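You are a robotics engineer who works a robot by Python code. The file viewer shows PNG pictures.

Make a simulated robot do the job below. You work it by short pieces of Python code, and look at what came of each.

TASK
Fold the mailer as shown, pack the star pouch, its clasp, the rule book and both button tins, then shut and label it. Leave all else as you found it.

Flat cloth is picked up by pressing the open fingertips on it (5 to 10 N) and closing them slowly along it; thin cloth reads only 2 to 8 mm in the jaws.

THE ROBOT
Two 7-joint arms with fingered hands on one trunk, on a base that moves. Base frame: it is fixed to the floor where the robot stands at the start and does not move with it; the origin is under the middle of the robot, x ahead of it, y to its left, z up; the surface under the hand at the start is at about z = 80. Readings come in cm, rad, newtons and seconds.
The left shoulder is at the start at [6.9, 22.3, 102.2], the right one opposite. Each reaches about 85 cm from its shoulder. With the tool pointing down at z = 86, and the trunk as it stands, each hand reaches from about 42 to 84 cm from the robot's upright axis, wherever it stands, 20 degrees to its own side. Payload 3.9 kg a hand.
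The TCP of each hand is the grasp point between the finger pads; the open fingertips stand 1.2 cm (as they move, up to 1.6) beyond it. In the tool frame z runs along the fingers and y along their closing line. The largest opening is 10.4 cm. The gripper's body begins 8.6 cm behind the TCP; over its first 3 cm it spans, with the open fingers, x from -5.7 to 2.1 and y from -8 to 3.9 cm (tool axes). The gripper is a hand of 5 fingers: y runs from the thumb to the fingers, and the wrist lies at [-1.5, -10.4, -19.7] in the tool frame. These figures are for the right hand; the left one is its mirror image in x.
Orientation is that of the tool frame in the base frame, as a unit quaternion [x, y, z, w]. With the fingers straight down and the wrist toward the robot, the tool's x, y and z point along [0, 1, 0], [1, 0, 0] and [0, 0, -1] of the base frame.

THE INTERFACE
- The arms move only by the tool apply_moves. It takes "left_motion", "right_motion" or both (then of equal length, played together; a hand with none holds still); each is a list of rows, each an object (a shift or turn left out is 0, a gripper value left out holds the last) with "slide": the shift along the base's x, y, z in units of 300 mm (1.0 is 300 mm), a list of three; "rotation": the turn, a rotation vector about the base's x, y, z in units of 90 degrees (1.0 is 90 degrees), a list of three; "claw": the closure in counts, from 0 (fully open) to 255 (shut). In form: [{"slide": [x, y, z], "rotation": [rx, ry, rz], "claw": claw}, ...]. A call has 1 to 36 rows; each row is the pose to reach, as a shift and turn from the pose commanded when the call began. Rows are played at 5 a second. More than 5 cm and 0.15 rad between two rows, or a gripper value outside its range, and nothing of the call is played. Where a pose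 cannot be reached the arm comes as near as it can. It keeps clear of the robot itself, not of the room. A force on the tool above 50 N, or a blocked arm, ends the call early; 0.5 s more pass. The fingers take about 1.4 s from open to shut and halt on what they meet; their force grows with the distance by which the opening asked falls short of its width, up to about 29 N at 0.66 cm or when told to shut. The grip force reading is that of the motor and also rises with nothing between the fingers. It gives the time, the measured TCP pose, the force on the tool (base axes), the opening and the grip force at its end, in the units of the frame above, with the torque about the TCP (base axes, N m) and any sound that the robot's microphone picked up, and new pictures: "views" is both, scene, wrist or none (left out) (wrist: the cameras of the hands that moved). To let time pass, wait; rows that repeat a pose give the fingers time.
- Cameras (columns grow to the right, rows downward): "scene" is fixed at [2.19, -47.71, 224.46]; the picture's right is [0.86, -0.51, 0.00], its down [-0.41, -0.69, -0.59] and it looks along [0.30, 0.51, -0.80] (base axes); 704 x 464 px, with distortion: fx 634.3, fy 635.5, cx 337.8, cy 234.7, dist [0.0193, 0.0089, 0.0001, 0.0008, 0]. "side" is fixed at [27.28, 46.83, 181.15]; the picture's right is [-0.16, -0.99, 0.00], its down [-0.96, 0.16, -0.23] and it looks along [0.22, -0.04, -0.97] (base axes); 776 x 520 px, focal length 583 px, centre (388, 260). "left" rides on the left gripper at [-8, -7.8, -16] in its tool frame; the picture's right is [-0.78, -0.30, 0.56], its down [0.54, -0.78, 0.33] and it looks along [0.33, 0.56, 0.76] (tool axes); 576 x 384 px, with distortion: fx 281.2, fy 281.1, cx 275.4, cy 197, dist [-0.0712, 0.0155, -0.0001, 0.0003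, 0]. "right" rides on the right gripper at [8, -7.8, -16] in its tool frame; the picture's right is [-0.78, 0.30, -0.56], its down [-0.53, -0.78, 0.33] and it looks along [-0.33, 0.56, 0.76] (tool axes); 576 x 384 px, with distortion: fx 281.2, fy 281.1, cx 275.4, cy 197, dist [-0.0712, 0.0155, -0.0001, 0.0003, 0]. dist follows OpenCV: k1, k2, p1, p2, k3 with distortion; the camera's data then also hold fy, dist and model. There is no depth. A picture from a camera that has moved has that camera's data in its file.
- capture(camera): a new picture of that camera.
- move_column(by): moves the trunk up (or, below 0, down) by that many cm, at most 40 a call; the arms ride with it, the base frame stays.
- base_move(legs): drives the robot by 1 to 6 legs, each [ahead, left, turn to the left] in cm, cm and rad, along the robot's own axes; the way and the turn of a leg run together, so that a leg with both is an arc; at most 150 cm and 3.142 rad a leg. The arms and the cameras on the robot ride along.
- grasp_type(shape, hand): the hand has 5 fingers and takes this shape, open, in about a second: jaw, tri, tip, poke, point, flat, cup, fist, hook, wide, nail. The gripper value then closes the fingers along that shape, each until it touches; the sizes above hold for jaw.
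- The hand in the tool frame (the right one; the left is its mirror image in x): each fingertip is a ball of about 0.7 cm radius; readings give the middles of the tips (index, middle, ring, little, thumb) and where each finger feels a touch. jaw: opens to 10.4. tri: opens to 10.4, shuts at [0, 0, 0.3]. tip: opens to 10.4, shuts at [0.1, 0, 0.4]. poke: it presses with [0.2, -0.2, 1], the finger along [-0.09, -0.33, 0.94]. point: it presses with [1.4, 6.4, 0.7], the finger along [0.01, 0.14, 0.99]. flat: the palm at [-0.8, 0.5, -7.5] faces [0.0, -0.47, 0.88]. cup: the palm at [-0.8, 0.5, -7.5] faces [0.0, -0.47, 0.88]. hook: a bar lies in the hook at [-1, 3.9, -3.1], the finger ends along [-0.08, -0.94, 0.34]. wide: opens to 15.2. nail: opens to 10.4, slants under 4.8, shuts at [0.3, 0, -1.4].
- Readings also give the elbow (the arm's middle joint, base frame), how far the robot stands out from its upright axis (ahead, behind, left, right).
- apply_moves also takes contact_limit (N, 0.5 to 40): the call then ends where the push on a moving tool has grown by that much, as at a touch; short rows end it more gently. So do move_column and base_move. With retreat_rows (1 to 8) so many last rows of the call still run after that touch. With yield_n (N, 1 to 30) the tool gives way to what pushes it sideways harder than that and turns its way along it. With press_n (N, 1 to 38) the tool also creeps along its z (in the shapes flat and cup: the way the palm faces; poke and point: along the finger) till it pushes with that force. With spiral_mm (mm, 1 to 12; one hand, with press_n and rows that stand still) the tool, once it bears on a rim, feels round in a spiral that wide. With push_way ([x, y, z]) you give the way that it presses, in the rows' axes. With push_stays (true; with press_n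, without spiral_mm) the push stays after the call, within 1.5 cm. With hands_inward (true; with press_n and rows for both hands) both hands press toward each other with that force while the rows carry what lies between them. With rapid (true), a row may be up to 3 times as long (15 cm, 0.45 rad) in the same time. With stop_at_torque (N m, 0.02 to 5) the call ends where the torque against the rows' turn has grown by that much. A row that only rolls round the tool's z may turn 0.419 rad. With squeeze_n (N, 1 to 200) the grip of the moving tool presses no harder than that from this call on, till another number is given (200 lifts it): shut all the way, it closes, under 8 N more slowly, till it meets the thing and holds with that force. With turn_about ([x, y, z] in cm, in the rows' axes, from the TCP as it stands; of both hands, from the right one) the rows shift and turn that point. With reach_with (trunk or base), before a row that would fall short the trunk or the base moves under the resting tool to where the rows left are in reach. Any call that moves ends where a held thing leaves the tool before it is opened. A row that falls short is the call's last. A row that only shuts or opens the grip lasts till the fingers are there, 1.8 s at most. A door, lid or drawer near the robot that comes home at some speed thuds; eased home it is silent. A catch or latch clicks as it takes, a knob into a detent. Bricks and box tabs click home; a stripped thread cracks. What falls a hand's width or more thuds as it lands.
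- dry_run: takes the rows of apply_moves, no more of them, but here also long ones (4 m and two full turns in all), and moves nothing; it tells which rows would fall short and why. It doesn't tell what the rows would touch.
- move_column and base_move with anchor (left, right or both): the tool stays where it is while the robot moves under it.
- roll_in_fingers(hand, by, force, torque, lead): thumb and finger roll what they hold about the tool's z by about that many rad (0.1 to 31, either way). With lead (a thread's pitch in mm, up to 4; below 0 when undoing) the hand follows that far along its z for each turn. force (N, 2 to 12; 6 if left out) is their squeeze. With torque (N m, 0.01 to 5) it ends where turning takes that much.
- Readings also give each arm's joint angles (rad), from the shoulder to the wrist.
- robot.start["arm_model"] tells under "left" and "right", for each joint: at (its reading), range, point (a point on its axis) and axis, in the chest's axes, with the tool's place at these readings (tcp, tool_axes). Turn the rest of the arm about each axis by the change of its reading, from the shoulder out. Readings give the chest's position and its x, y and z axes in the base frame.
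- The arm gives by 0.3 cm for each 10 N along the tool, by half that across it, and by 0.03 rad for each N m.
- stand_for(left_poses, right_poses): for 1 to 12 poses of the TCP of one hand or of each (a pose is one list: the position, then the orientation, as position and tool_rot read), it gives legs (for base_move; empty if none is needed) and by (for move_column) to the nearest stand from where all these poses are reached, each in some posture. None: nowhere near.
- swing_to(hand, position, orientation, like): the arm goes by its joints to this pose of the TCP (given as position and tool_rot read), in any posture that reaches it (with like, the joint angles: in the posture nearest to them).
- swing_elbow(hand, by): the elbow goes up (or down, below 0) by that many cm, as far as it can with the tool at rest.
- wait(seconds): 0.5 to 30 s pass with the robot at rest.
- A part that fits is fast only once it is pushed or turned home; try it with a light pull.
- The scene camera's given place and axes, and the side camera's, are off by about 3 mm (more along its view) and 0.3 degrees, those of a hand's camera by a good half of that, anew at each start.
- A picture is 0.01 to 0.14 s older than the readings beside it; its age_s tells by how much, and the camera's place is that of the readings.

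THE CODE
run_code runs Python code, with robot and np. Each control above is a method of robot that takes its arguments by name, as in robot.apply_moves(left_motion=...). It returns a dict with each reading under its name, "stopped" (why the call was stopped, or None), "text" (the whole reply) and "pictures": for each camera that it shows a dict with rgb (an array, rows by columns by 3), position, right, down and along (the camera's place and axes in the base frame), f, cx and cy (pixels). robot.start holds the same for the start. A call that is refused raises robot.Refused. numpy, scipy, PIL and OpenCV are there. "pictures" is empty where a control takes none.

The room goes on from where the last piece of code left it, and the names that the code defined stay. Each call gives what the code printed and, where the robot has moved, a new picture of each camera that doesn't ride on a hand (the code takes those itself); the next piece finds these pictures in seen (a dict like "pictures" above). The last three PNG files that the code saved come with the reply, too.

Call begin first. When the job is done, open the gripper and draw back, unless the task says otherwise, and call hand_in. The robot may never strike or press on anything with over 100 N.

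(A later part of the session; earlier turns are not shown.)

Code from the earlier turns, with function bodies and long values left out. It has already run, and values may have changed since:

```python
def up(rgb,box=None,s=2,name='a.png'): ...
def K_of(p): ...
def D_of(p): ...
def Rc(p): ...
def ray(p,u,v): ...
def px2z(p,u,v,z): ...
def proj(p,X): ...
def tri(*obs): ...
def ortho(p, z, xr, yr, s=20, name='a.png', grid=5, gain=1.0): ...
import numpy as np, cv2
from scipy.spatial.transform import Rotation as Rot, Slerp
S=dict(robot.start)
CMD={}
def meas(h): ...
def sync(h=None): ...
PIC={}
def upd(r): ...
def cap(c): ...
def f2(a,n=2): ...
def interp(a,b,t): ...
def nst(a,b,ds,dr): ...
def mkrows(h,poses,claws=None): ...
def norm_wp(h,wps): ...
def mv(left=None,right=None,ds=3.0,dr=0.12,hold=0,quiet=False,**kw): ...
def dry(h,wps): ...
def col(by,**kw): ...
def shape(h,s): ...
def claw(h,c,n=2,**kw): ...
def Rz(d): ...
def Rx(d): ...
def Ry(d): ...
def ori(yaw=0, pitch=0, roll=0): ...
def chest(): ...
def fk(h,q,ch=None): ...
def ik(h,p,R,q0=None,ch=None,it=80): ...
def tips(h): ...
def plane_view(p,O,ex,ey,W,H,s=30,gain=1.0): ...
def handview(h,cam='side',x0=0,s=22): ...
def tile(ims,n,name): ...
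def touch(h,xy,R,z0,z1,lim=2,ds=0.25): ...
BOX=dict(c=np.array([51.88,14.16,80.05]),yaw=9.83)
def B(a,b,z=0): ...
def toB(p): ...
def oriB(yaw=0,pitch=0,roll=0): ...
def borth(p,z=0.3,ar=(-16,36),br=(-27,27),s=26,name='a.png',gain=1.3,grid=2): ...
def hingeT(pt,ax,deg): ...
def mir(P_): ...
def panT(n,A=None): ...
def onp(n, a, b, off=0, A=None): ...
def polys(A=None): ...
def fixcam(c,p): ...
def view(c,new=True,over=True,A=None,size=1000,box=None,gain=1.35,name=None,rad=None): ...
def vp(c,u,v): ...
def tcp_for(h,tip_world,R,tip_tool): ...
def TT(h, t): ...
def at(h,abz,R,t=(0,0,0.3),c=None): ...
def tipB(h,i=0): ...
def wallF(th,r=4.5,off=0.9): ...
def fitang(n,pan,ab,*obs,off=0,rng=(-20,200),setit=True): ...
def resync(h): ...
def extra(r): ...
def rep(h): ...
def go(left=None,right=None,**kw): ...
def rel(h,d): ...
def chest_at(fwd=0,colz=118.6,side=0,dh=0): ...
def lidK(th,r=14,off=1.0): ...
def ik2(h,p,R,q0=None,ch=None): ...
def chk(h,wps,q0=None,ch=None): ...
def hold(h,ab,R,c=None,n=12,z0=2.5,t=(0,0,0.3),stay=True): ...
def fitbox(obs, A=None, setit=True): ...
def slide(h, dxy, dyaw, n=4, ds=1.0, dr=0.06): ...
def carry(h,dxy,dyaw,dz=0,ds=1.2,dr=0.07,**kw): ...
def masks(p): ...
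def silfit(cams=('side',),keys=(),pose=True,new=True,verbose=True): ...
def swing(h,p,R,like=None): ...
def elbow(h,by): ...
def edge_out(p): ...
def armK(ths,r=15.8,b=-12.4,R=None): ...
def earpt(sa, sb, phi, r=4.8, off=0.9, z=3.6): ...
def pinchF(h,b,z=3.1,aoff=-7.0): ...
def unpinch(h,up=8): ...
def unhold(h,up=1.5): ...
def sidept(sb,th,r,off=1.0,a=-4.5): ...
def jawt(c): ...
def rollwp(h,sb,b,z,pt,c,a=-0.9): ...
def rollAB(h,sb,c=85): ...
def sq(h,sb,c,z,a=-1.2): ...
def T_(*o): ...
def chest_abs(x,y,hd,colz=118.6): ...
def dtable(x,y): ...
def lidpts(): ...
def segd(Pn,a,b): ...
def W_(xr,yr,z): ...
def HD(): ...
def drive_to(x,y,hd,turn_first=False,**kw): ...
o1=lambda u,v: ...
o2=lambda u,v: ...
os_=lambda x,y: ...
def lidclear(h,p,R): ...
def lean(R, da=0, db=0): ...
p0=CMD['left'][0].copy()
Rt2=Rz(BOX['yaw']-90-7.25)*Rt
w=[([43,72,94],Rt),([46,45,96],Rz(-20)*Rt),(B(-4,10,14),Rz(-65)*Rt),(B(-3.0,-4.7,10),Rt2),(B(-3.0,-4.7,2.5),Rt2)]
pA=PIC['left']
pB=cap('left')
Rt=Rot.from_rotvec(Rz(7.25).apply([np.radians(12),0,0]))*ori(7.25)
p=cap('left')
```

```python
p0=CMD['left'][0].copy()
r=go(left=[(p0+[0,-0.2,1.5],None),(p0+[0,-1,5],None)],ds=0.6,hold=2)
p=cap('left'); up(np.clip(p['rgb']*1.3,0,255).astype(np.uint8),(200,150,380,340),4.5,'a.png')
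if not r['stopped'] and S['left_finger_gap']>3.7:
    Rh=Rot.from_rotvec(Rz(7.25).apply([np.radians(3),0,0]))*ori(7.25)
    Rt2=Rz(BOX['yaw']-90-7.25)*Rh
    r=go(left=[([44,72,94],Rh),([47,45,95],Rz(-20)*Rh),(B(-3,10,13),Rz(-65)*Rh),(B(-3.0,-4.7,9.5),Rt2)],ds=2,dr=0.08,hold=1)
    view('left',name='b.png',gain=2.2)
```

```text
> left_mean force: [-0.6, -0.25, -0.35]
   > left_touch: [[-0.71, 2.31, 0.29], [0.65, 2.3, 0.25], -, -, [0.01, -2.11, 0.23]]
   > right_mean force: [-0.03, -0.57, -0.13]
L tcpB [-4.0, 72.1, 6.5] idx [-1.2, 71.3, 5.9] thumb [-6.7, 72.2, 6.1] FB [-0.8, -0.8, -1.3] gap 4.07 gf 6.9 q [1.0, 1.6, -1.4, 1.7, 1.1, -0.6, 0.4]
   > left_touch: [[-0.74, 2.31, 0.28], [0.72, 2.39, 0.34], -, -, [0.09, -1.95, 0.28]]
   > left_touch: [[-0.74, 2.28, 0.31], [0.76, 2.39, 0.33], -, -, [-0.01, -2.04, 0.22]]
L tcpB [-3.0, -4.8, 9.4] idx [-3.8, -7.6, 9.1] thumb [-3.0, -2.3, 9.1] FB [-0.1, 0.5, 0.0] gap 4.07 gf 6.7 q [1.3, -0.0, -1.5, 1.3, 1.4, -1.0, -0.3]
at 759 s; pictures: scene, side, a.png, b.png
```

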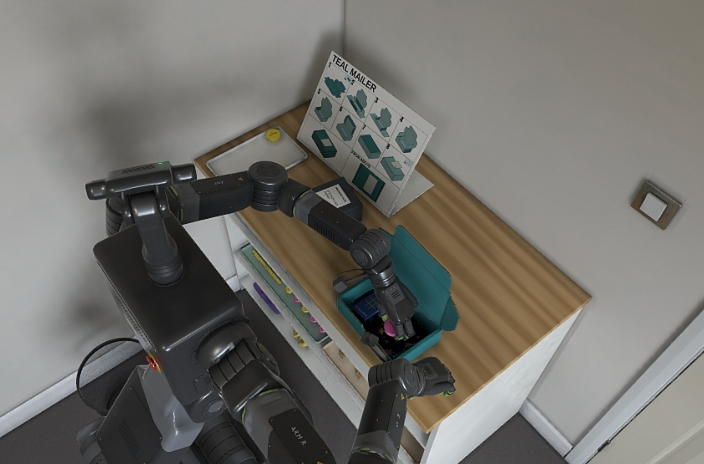

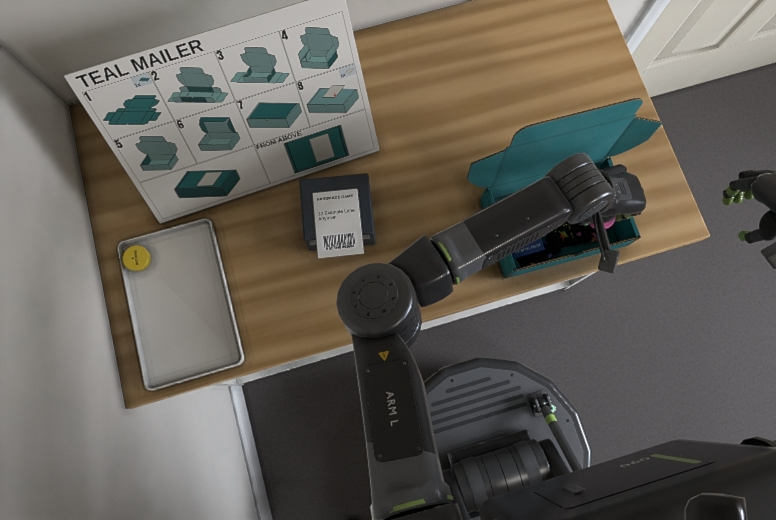

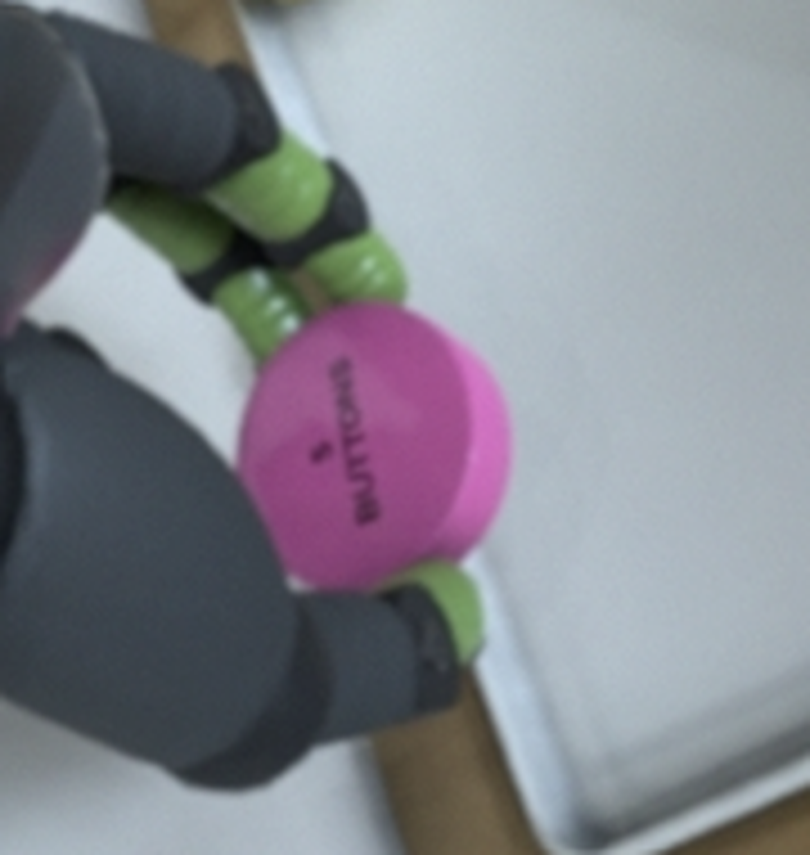

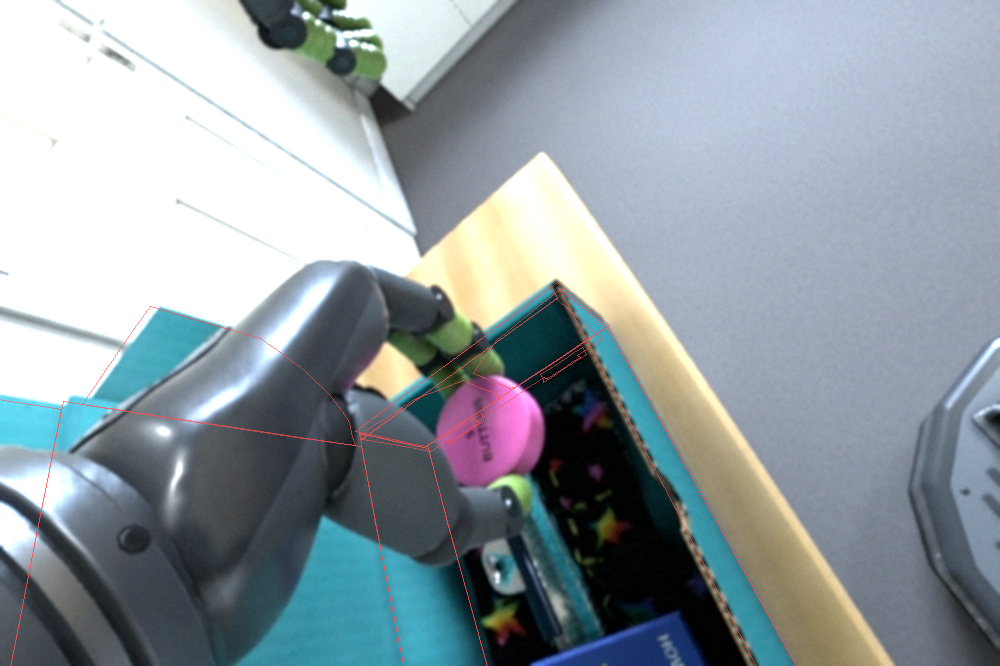

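```python
Rp=lean(Rt2,0,10)
go(left=[(B(-2.9,-5.4,8),Rp)],ds=1.0,contact_limit=2.5)
go(left=[(B(-2.9,-5.4,3.5),None)],ds=0.6,contact_limit=2.0)
if not S['stopped']: go(left=[(B(-2.9,-5.4,1.2),None)],ds=0.3,contact_limit=1.8)
view('left',name='a.png',gain=2.2,over=False)
```

```text
> left_touch: [[-0.66, 2.32, 0.34], [0.72, 2.4, 0.27], -, -, [-0.02, -2.0, 0.23]]
L tcpB [-2.9, -5.5, 8.0] idx [-3.7, -8.3, 8.1] thumb [-2.9, -3.1, 7.3] FB [-0.5, -1.1, -0.3] gap 4.05 gf 6.6 q [1.2, 0.0, -1.4, 1.4, 1.4, -0.8, -0.4]
   > left_touch: [[-0.73, 2.28, 0.4], [0.76, 2.43, 0.3], -, -, [-0.03, -2.0, 0.21]]
L tcpB [-3.0, -5.4, 3.5] idx [-3.8, -8.2, 3.6] thumb [-3.0, -3.0, 2.8] FB [-0.8, 0.4, -1.3] gap 4.05 gf 7.0 q [1.1, 0.0, -1.5, 1.3, 1.4, -0.7, -0.5]
   > left_touch: [[-0.67, 2.21, 0.33], [0.82, 2.28, 0.28], -, -, [0.01, -2.12, 0.19]]
   > stopped in row 8 (left hand): the force on the tool changed by as much as was asked; the commanded pose now lies on the row's line, as far along as the tool got
L tcpB [-3.0, -5.4, 1.9] idx [-3.9, -8.3, 2.0] thumb [-3.0, -2.9, 1.3] FB [0.3, -0.1, 0.3] gap 4.13 gf 7.2 q [1.1, 0.0, -1.5, 1.3, 1.4, -0.7, -0.5]
at 765 s; pictures: scene, side, a.png
```

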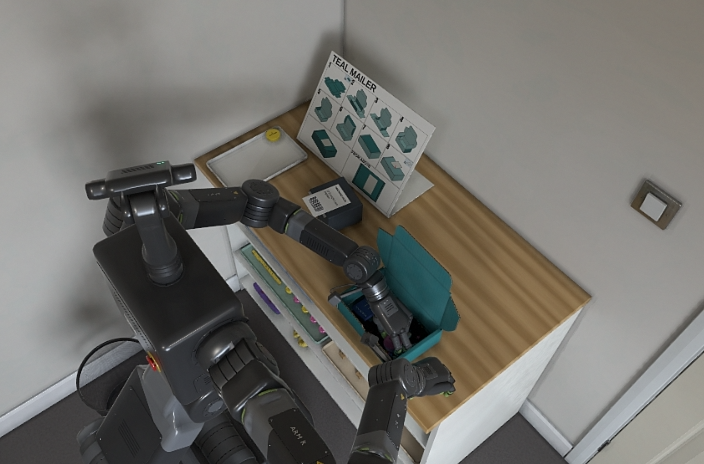

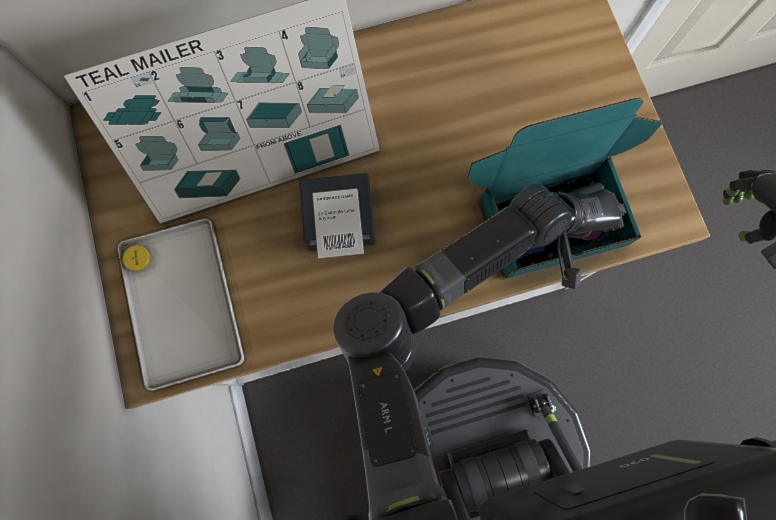

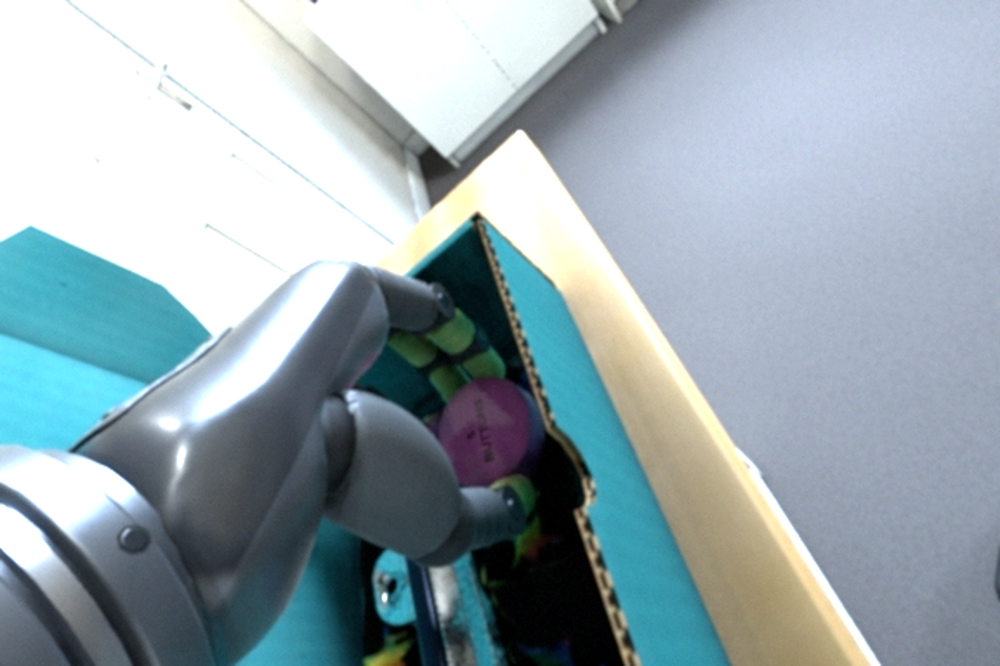

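```python
go(left=[(CMD['left'][0]+[0,0,0.2],None)],quiet=True)
mv(left=[(None,None,c) for c in (160,148,136,126,126,126)])
go(left=[(B(-2.9,-5.2,5),None),(B(-2.9,-4.5,11),None)],ds=1.0)
Ry_=Rot.from_rotvec(Rz(7.25).apply([np.radians(8),0,0]))*ori(7.25)
go(left=[(B(-3,10,15),ori(-50),110),([47,45,96],ori(-5)),([50,72,94],Ry_),([55,83,88],Ry_)],ds=2.5,hold=1)
print(S['left_elbow'],S['stands out'])
pA=cap('left'); ortho(pA,81.9,(52,66),(80,94),55,'b.png')
view('side',name='a.png',size=800,gain=1.8)
go(left=[([57.0,84.5,85.5],Ry_)],ds=1.5,hold=1,contact_limit=2.5)
pB=cap('left'); ortho(pB,81.9,(52,66),(80,94),55,'c.png'); print(f2(pA['position']),f2(pB['position']))
```

```text
> left_mean force: [0.13, 0.02, -0.04]
   > left_touch: [-, [0.87, 6.1, -2.99], -, -, -]
   > right_mean force: [0.2, -0.05, 0.04]
L tcpB [-3.0, -5.3, 2.2] idx [-3.8, -8.6, 2.3] thumb [-3.0, -2.1, 1.3] FB [-0.4, 1.1, 0.5] gap 5.17 gf 0.2 q [1.1, 0.0, -1.5, 1.3, 1.4, -0.7, -0.5]
L tcpB [-2.9, -4.5, 11.0] idx [-3.7, -7.9, 11.1] thumb [-2.9, -1.2, 10.1] FB [-0.3, -0.7, -0.2] gap 5.21 gf 0.2 q [1.2, 0.1, -1.4, 1.4, 1.4, -0.8, -0.3]
L tcpB [9.9, 69.6, 7.9] idx [13.6, 68.8, 7.3] thumb [6.1, 69.5, 7.5] FB [-0.9, 0.1, -0.3] gap 5.76 gf 0.1 q [1.2, 1.2, -1.3, 1.3, 1.2, -0.8, 0.1]
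[15.12, 76.78, 113.61] [62.0, 36.7, 58.4, 61.1]
L tcpB [12.0, 70.8, 5.5] idx [15.7, 70.0, 4.9] thumb [8.3, 70.7, 5.1] FB [0.4, -0.0, -1.1] gap 5.76 gf 0.0 q [1.2, 1.1, -1.3, 1.1, 1.3, -0.7, 0.0]
[48.62, 71.87, 102.69] [50.71, 73.43, 100.31]
at 780 s; pictures: scene, side, b.png, a.png, c.png
```

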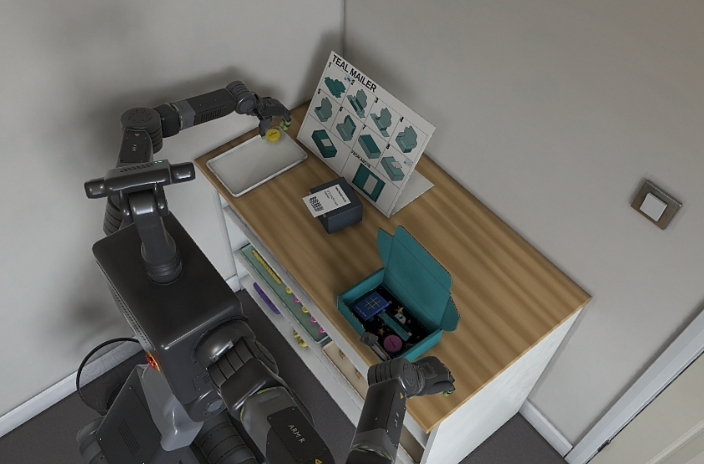

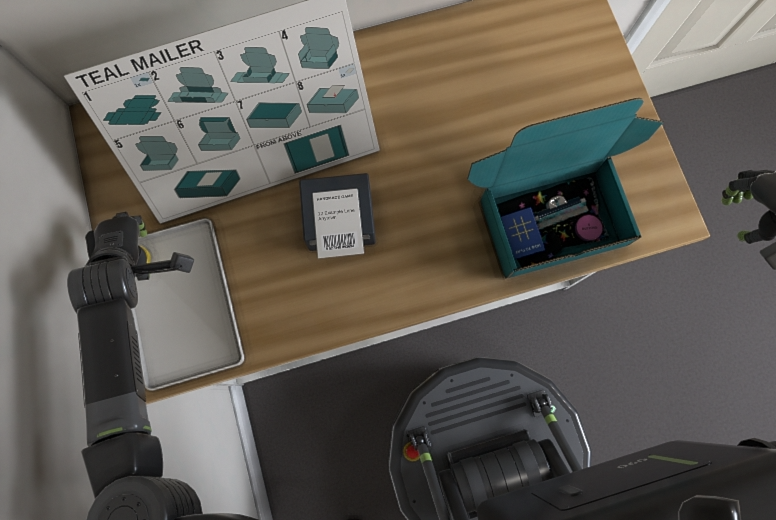

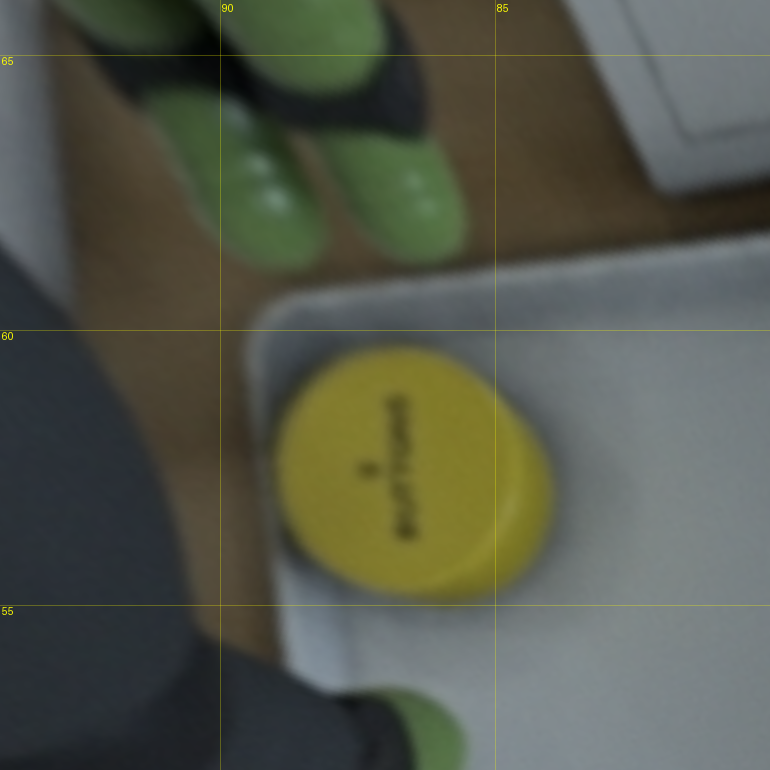

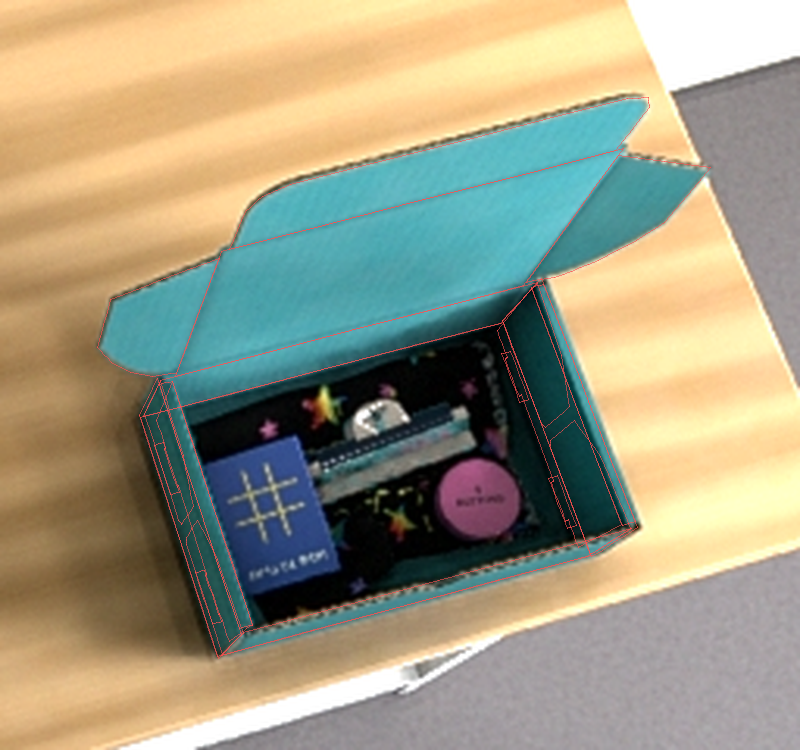

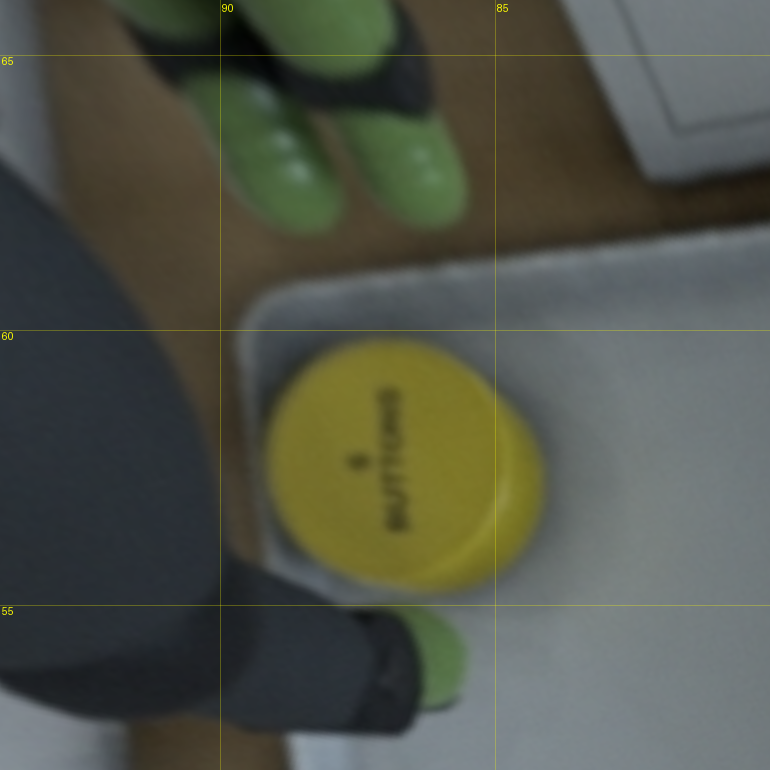

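```python
Ry_=Rot.from_rotvec(Rz(7.25).apply([np.radians(3),0,0]))*ori(7.25); ey=Rz(7.25).apply([1,0,0]); ex=Rz(7.25).apply([0,1,0])
tin=np.array([57.6,86.8,0])
go(left=[(tin-0.65*ey+[0,0,84.3],Ry_,100)],ds=1.0,contact_limit=2.5,hold=2)
go(left=[(tin-0.65*ey+[0,0,82.35],None)],ds=0.3,contact_limit=1.8)
p=cap('left'); up(np.clip(p['rgb']*1.3,0,255).astype(np.uint8),(200,150,380,340),4.5,'a.png')
z=CMD['left'][0][2]
go(left=[(tin-2.4*ey-0.4*ex+[0,0,z],None)],ds=0.3,contact_limit=2.5)
go(left=[(tin-1.5*ey-0.4*ex+[0,0,z],None)],ds=0.4,hold=1)
p=cap('left'); ortho(p,81.9,(50,64),(80,94),55,'b.png'); print(S['left_position'],f2(tips('left'),1))
```

```text
> left_mean force: [0.21, -0.37, -0.5]
   > right_mean force: [-0.26, 0.21, 0.0]
L tcpB [12.2, 73.0, 4.2] idx [16.0, 72.1, 3.8] thumb [8.3, 73.0, 3.9] FB [-0.5, 0.1, 0.2] gap 6.08 gf 0.2 q [1.1, 1.0, -1.2, 0.9, 1.5, -0.7, -0.3]
L tcpB [12.2, 73.0, 2.2] idx [16.0, 72.1, 1.7] thumb [8.3, 73.0, 1.8] FB [-0.2, -0.5, 0.2] gap 6.08 gf 0.1 q [1.1, 1.0, -1.2, 0.8, 1.6, -0.7, -0.3]
L tcpB [10.4, 72.6, 2.4] idx [14.2, 71.7, 1.9] thumb [6.5, 72.5, 2.0] FB [0.8, 0.2, -0.7] gap 6.08 gf 0.0 q [1.1, 1.1, -1.2, 1.0, 1.5, -0.7, -0.2]
L tcpB [11.2, 72.6, 2.3] idx [15.0, 71.7, 1.8] thumb [7.3, 72.6, 1.9] FB [-0.2, 0.2, 0.5] gap 6.08 gf 0.1 q [1.1, 1.0, -1.2, 0.9, 1.5, -0.7, -0.2]
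[56.04, 86.22, 82.31] [[59.9, 85.7, 81.8], [59.7, 87.6, 81.9], [55.1, 88.3, 88.0], [54.9, 89.4, 88.7], [52.2, 85.8, 82.0]]
at 786 s; pictures: scene, side, a.png, b.png
```

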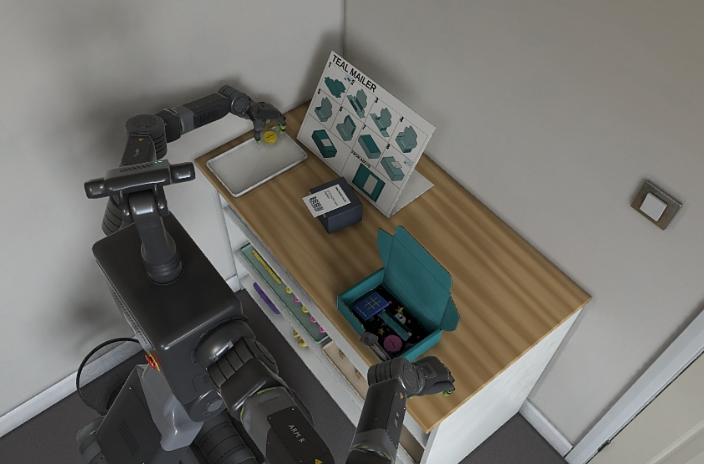

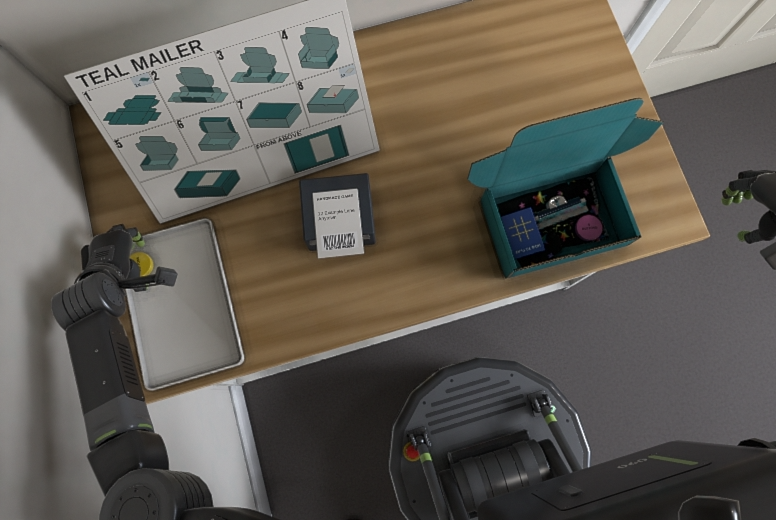

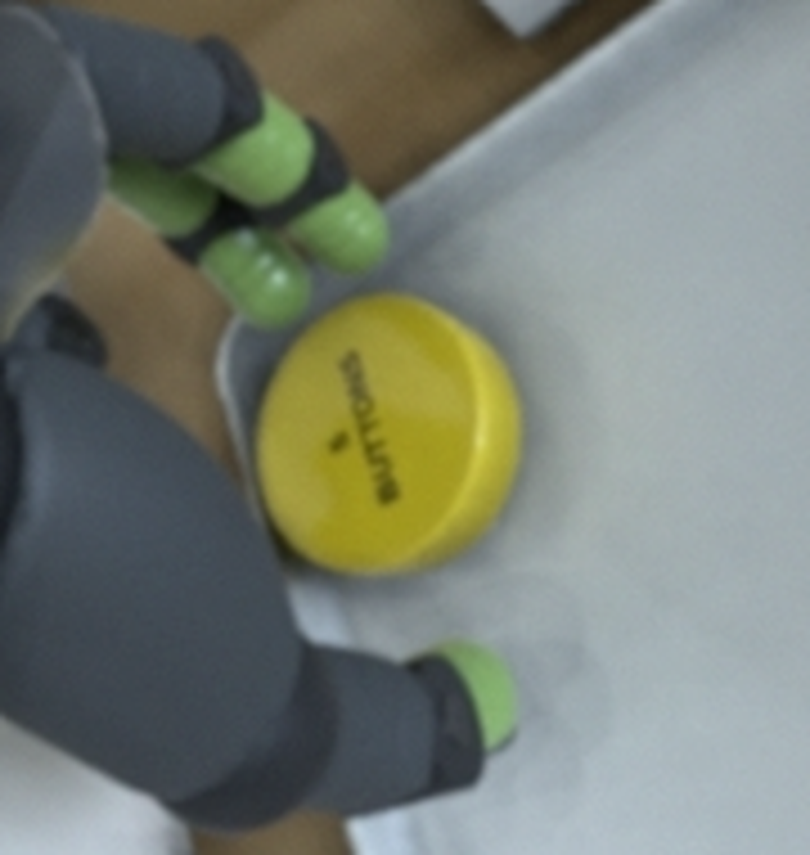

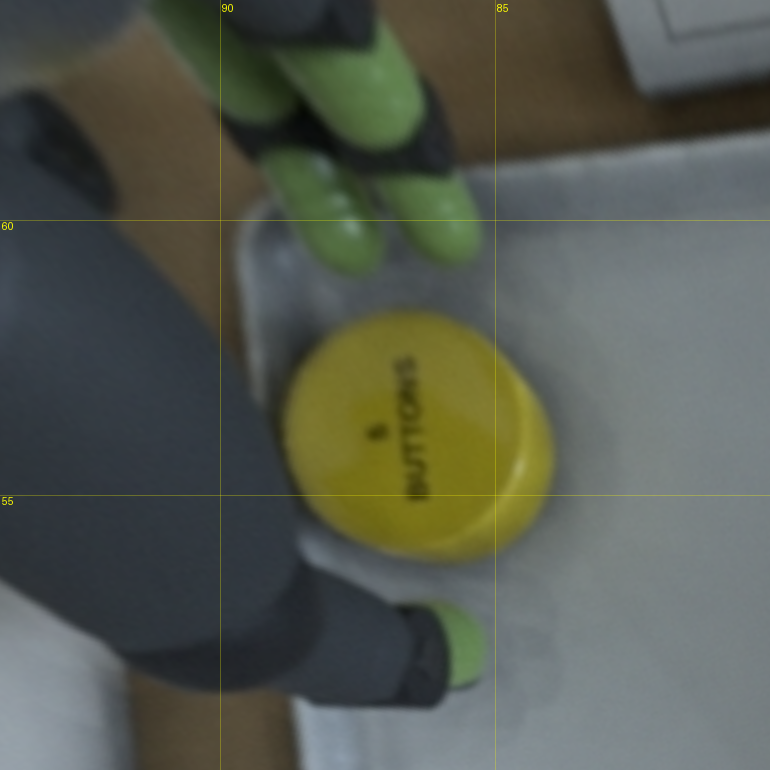

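```python
go(left=[([56.0,86.45,82.3],None)],ds=0.4,quiet=True)
go(left=[([56.0,86.45,81.55],None)],ds=0.25,contact_limit=1.8)
print(S['left_position'])
mv(left=[(None,None,c) for c in np.linspace(105,185,10)]+[(None,None,185)]*3,squeeze_n=7)
p0=CMD['left'][0].copy()
r=go(left=[(p0+[0,-0.2,1.5],None),(p0+[-0.5,-1,5],None)],ds=0.6,hold=2)
p=cap('left'); up(np.clip(p['rgb']*1.3,0,255).astype(np.uint8),(200,150,380,340),4.5,'a.png')
if not r['stopped'] and S['left_finger_gap']>3.7:
    r=go(left=[([49,72,94],Rh),([47,45,95],Rz(-20)*Rh),(B(-3,10,13),Rz(-65)*Rh),(B(-3.0,-0.2,9.5),Rt2)],ds=2,dr=0.08,hold=1)
    view('left',name='b.png',gain=2.2)
    p=PIC['left']; borth
```

```text
> left_touch: [[-1.25, 4.05, 1.16], -, -, -, -]
L tcpB [11.2, 72.8, 1.5] idx [15.0, 71.9, 1.0] thumb [7.3, 72.7, 1.2] FB [0.3, -0.1, 0.9] gap 6.08 gf 0.1 q [1.1, 1.0, -1.2, 0.9, 1.6, -0.7, -0.3]
[56.05, 86.36, 81.57]
   > left_mean force: [0.49, 0.0, 1.82]
   > left_touch: [[-0.94, 2.48, 0.58], [0.71, 2.41, 0.41], -, -, [-0.05, -2.03, 0.3]]
   > right_mean force: [0.03, -0.03, 0.01]
L tcpB [11.2, 72.8, 1.5] idx [14.1, 72.0, 1.0] thumb [8.7, 72.7, 1.2] FB [0.1, 0.1, 2.7] gap 4.15 gf 6.8 q [1.1, 1.0, -1.2, 0.9, 1.6, -0.7, -0.3]
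   > left_mean force: [0.03, 0.29, -0.46]
   > left_touch: [[-0.75, 2.43, 0.36], [0.66, 2.41, 0.43], -, -, [0.07, -1.99, 0.27]]
   > right_mean force: [0.09, 0.36, -0.2]
L tcpB [10.7, 71.9, 6.6] idx [13.5, 71.1, 6.1] thumb [8.2, 71.9, 6.3] FB [-0.0, -0.3, 0.1] gap 4.12 gf 7.0 q [1.2, 1.1, -1.3, 1.1, 1.5, -0.7, -0.1]
   > left_touch: [[-0.65, 2.31, 0.47], [0.79, 2.39, 0.44], -, -, [0.03, -2.04, 0.36]]
   > left_touch: [[-0.58, 2.32, 0.4], [0.83, 2.39, 0.35], -, -, [-0.02, -2.07, 0.31]]
L tcpB [-2.9, -0.2, 9.5] idx [-3.7, -3.0, 9.1] thumb [-2.9, 2.5, 9.2] FB [0.1, 0.4, 0.9] gap 4.14 gf 6.3 q [1.3, 0.1, -1.5, 1.5, 1.4, -1.0, -0.3]
at 803 s; pictures: scene, side, a.png, b.png
```

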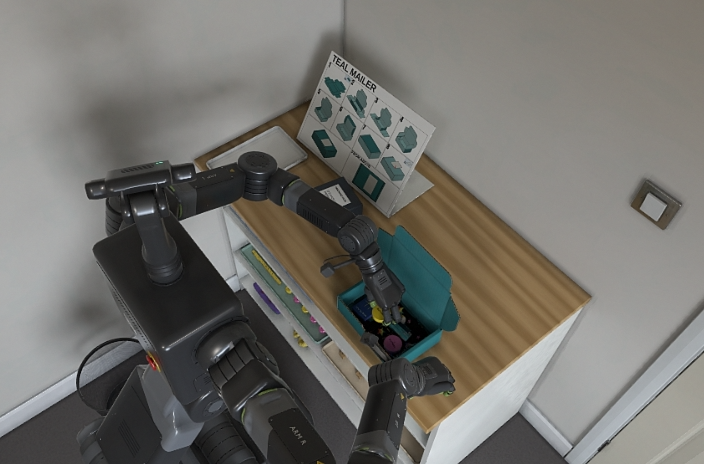

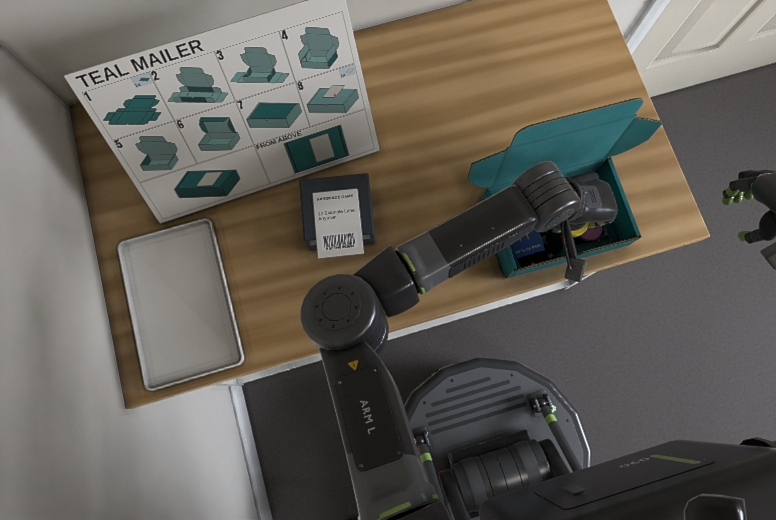

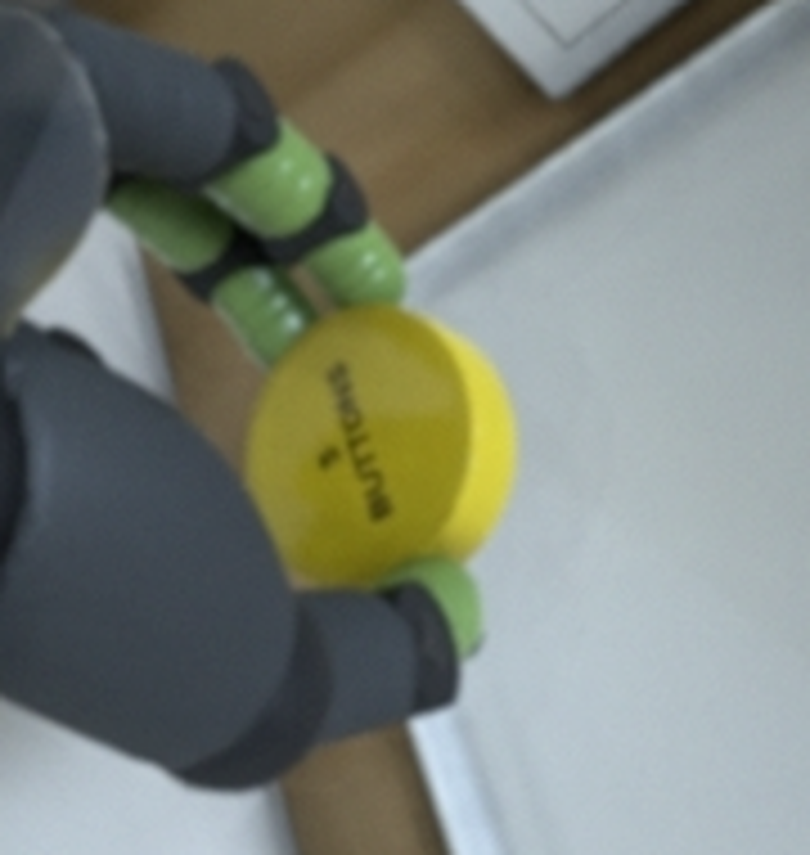

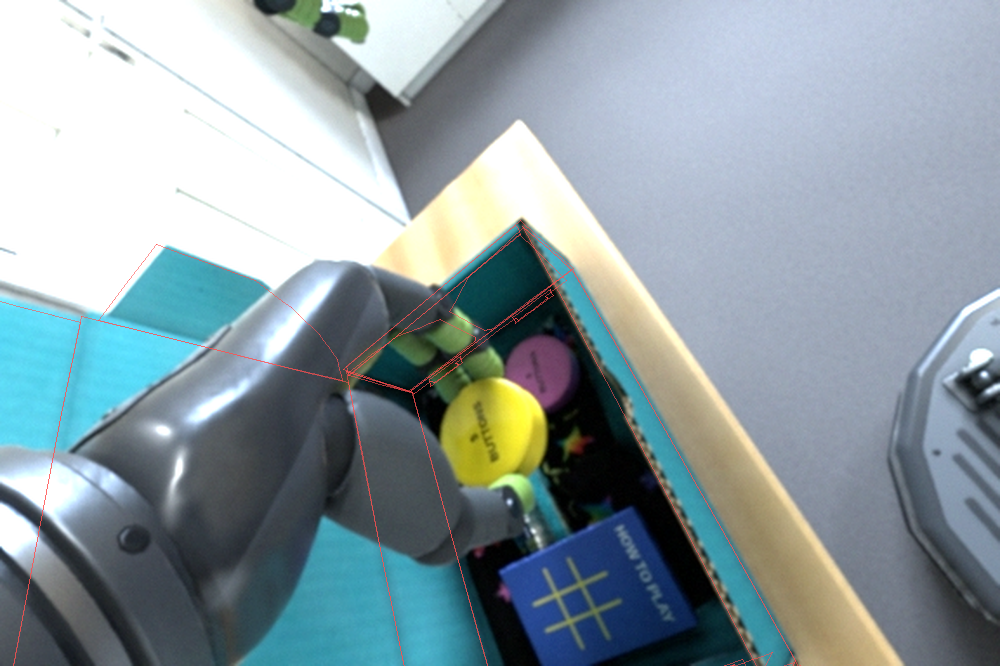

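```python
Rp=lean(Rt2,0,-12)
go(left=[(B(-2.9,0.2,5),Rp)],ds=1.0,contact_limit=2.0)
if not S['stopped']: go(left=[(B(-2.9,0.2,1.5),None)],ds=0.3,contact_limit=1.6)
view('left',name='a.png',gain=2.2,over=False)
```

```text
> left_touch: [[-0.61, 2.38, 0.33], [0.76, 2.37, 0.45], -, -, [-0.01, -2.01, 0.37]]
L tcpB [-2.8, 0.1, 5.0] idx [-3.6, -2.6, 4.0] thumb [-2.9, 2.8, 5.2] FB [0.3, 0.1, 0.4] gap 4.01 gf 6.8 q [1.3, -0.0, -1.6, 1.3, 1.4, -1.1, -0.3]
   > left_touch: [[-0.58, 2.31, 0.45], [0.8, 2.56, 0.4], -, -, [-0.07, -2.04, 0.36]]
   > stopped in row 10 (left hand): the force on the tool changed by as much as was asked; the commanded pose now lies on the row's line, as far along as the tool got
L tcpB [-2.9, 0.1, 2.6] idx [-3.8, -2.6, 1.6] thumb [-2.9, 2.6, 2.9] FB [-0.4, -0.7, 0.0] gap 3.96 gf 6.8 q [1.3, -0.0, -1.6, 1.3, 1.3, -1.0, -0.3]
at 807 s; pictures: scene, side, a.png
```

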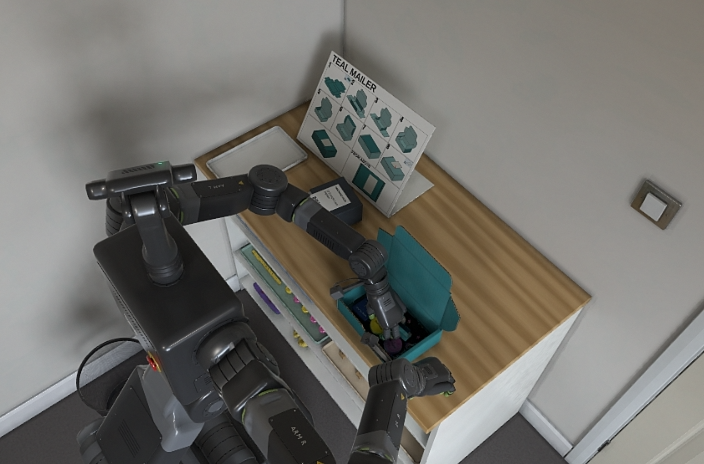

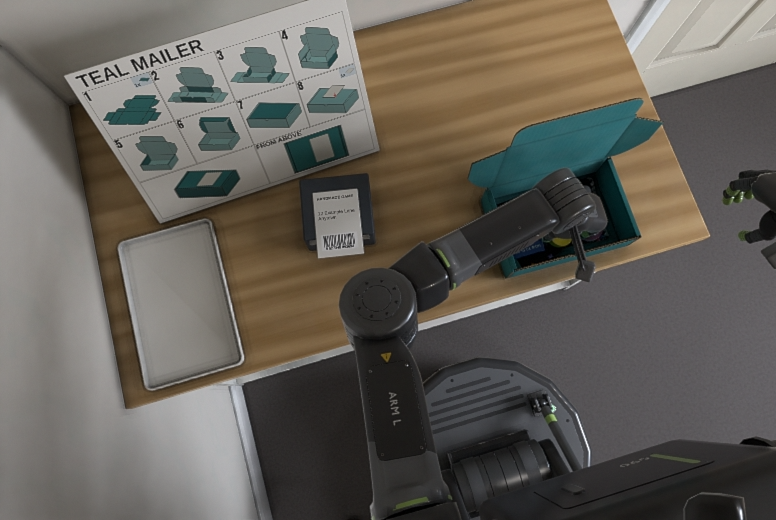

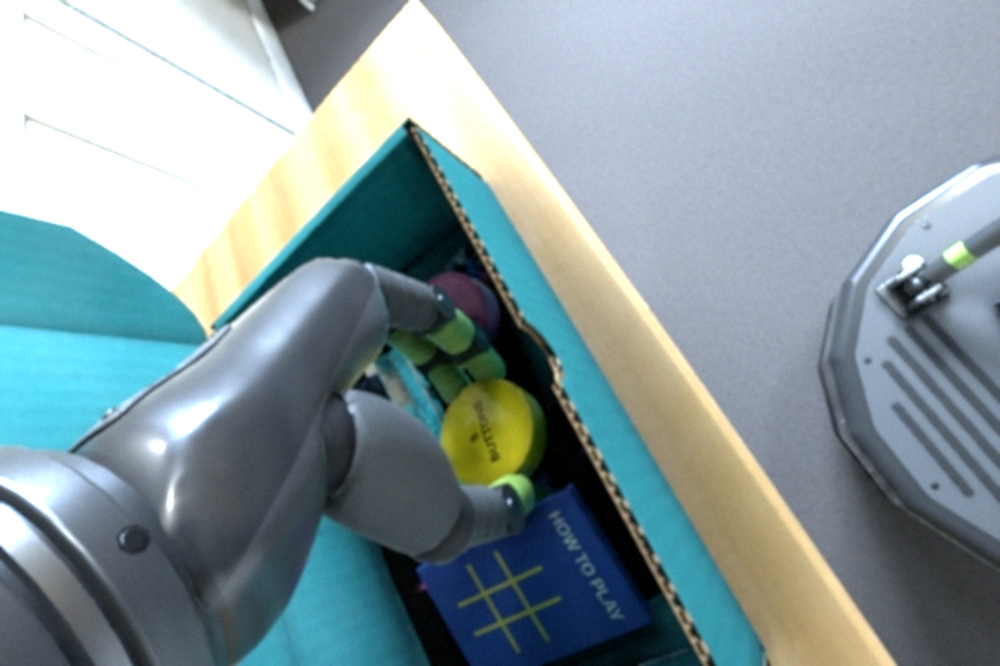

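```python
go(left=[(CMD['left'][0]+[0,0.1,0.15],None)],quiet=True)
mv(left=[(None,None,c) for c in (160,148,138,132,132,132)])
go(left=[(B(-2.9,0.5,5),None),(B(-2.9,0.8,12),None)],ds=0.8)
go(left=[(B(-5,12,15),oriB(-30,0))])
view('left',name='a.png',gain=2.2,over=False)
go(left=[(B(-6,24,17),oriB(-10,0))])
silfit(('side','scene'),keys=('D','DR','DL','T'))
view('side',False,name='b.png',size=900,gain=1.8)
```

```text
> left_mean force: [0.03, 0.01, -0.05]
   > right_mean force: [0.1, 0.18, -0.02]
L tcpB [-2.8, 0.4, 2.7] idx [-3.7, -2.7, 1.5] thumb [-2.7, 3.7, 3.1] FB [0.7, -0.2, -0.5] gap 4.93 gf 0.0 q [1.3, -0.0, -1.6, 1.3, 1.3, -1.0, -0.3]
L tcpB [-3.0, 1.0, 12.1] idx [-3.8, -2.0, 10.9] thumb [-2.9, 4.4, 12.5] FB [-0.5, 0.1, -0.2] gap 4.95 gf 0.1 q [1.4, 0.0, -1.5, 1.4, 1.4, -1.2, -0.2]
L tcpB [-4.9, 12.2, 14.9] idx [-2.5, 9.9, 14.4] thumb [-7.7, 14.0, 14.6] FB [-0.3, -0.3, 0.0] gap 4.95 gf 0.0 q [1.4, 0.4, -1.5, 2.1, 0.8, -1.4, 1.1]
L tcpB [-5.8, 24.0, 17.2] idx [-2.8, 22.6, 16.7] thumb [-9.1, 24.7, 16.9] FB [0.3, -0.0, -0.4] gap 4.94 gf 0.1 q [1.4, 0.7, -1.4, 2.3, 0.8, -1.6, 1.4]
fit c [52.54, 12.71, 80.05] yaw 6.2 {'D': -4.3, 'DR': 12.5, 'DL': -1.0, 'T': 2.4} moved [0.01, -0.09, 0.0] 0.2
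at 817 s; pictures: scene, side, a.png, b.png
```

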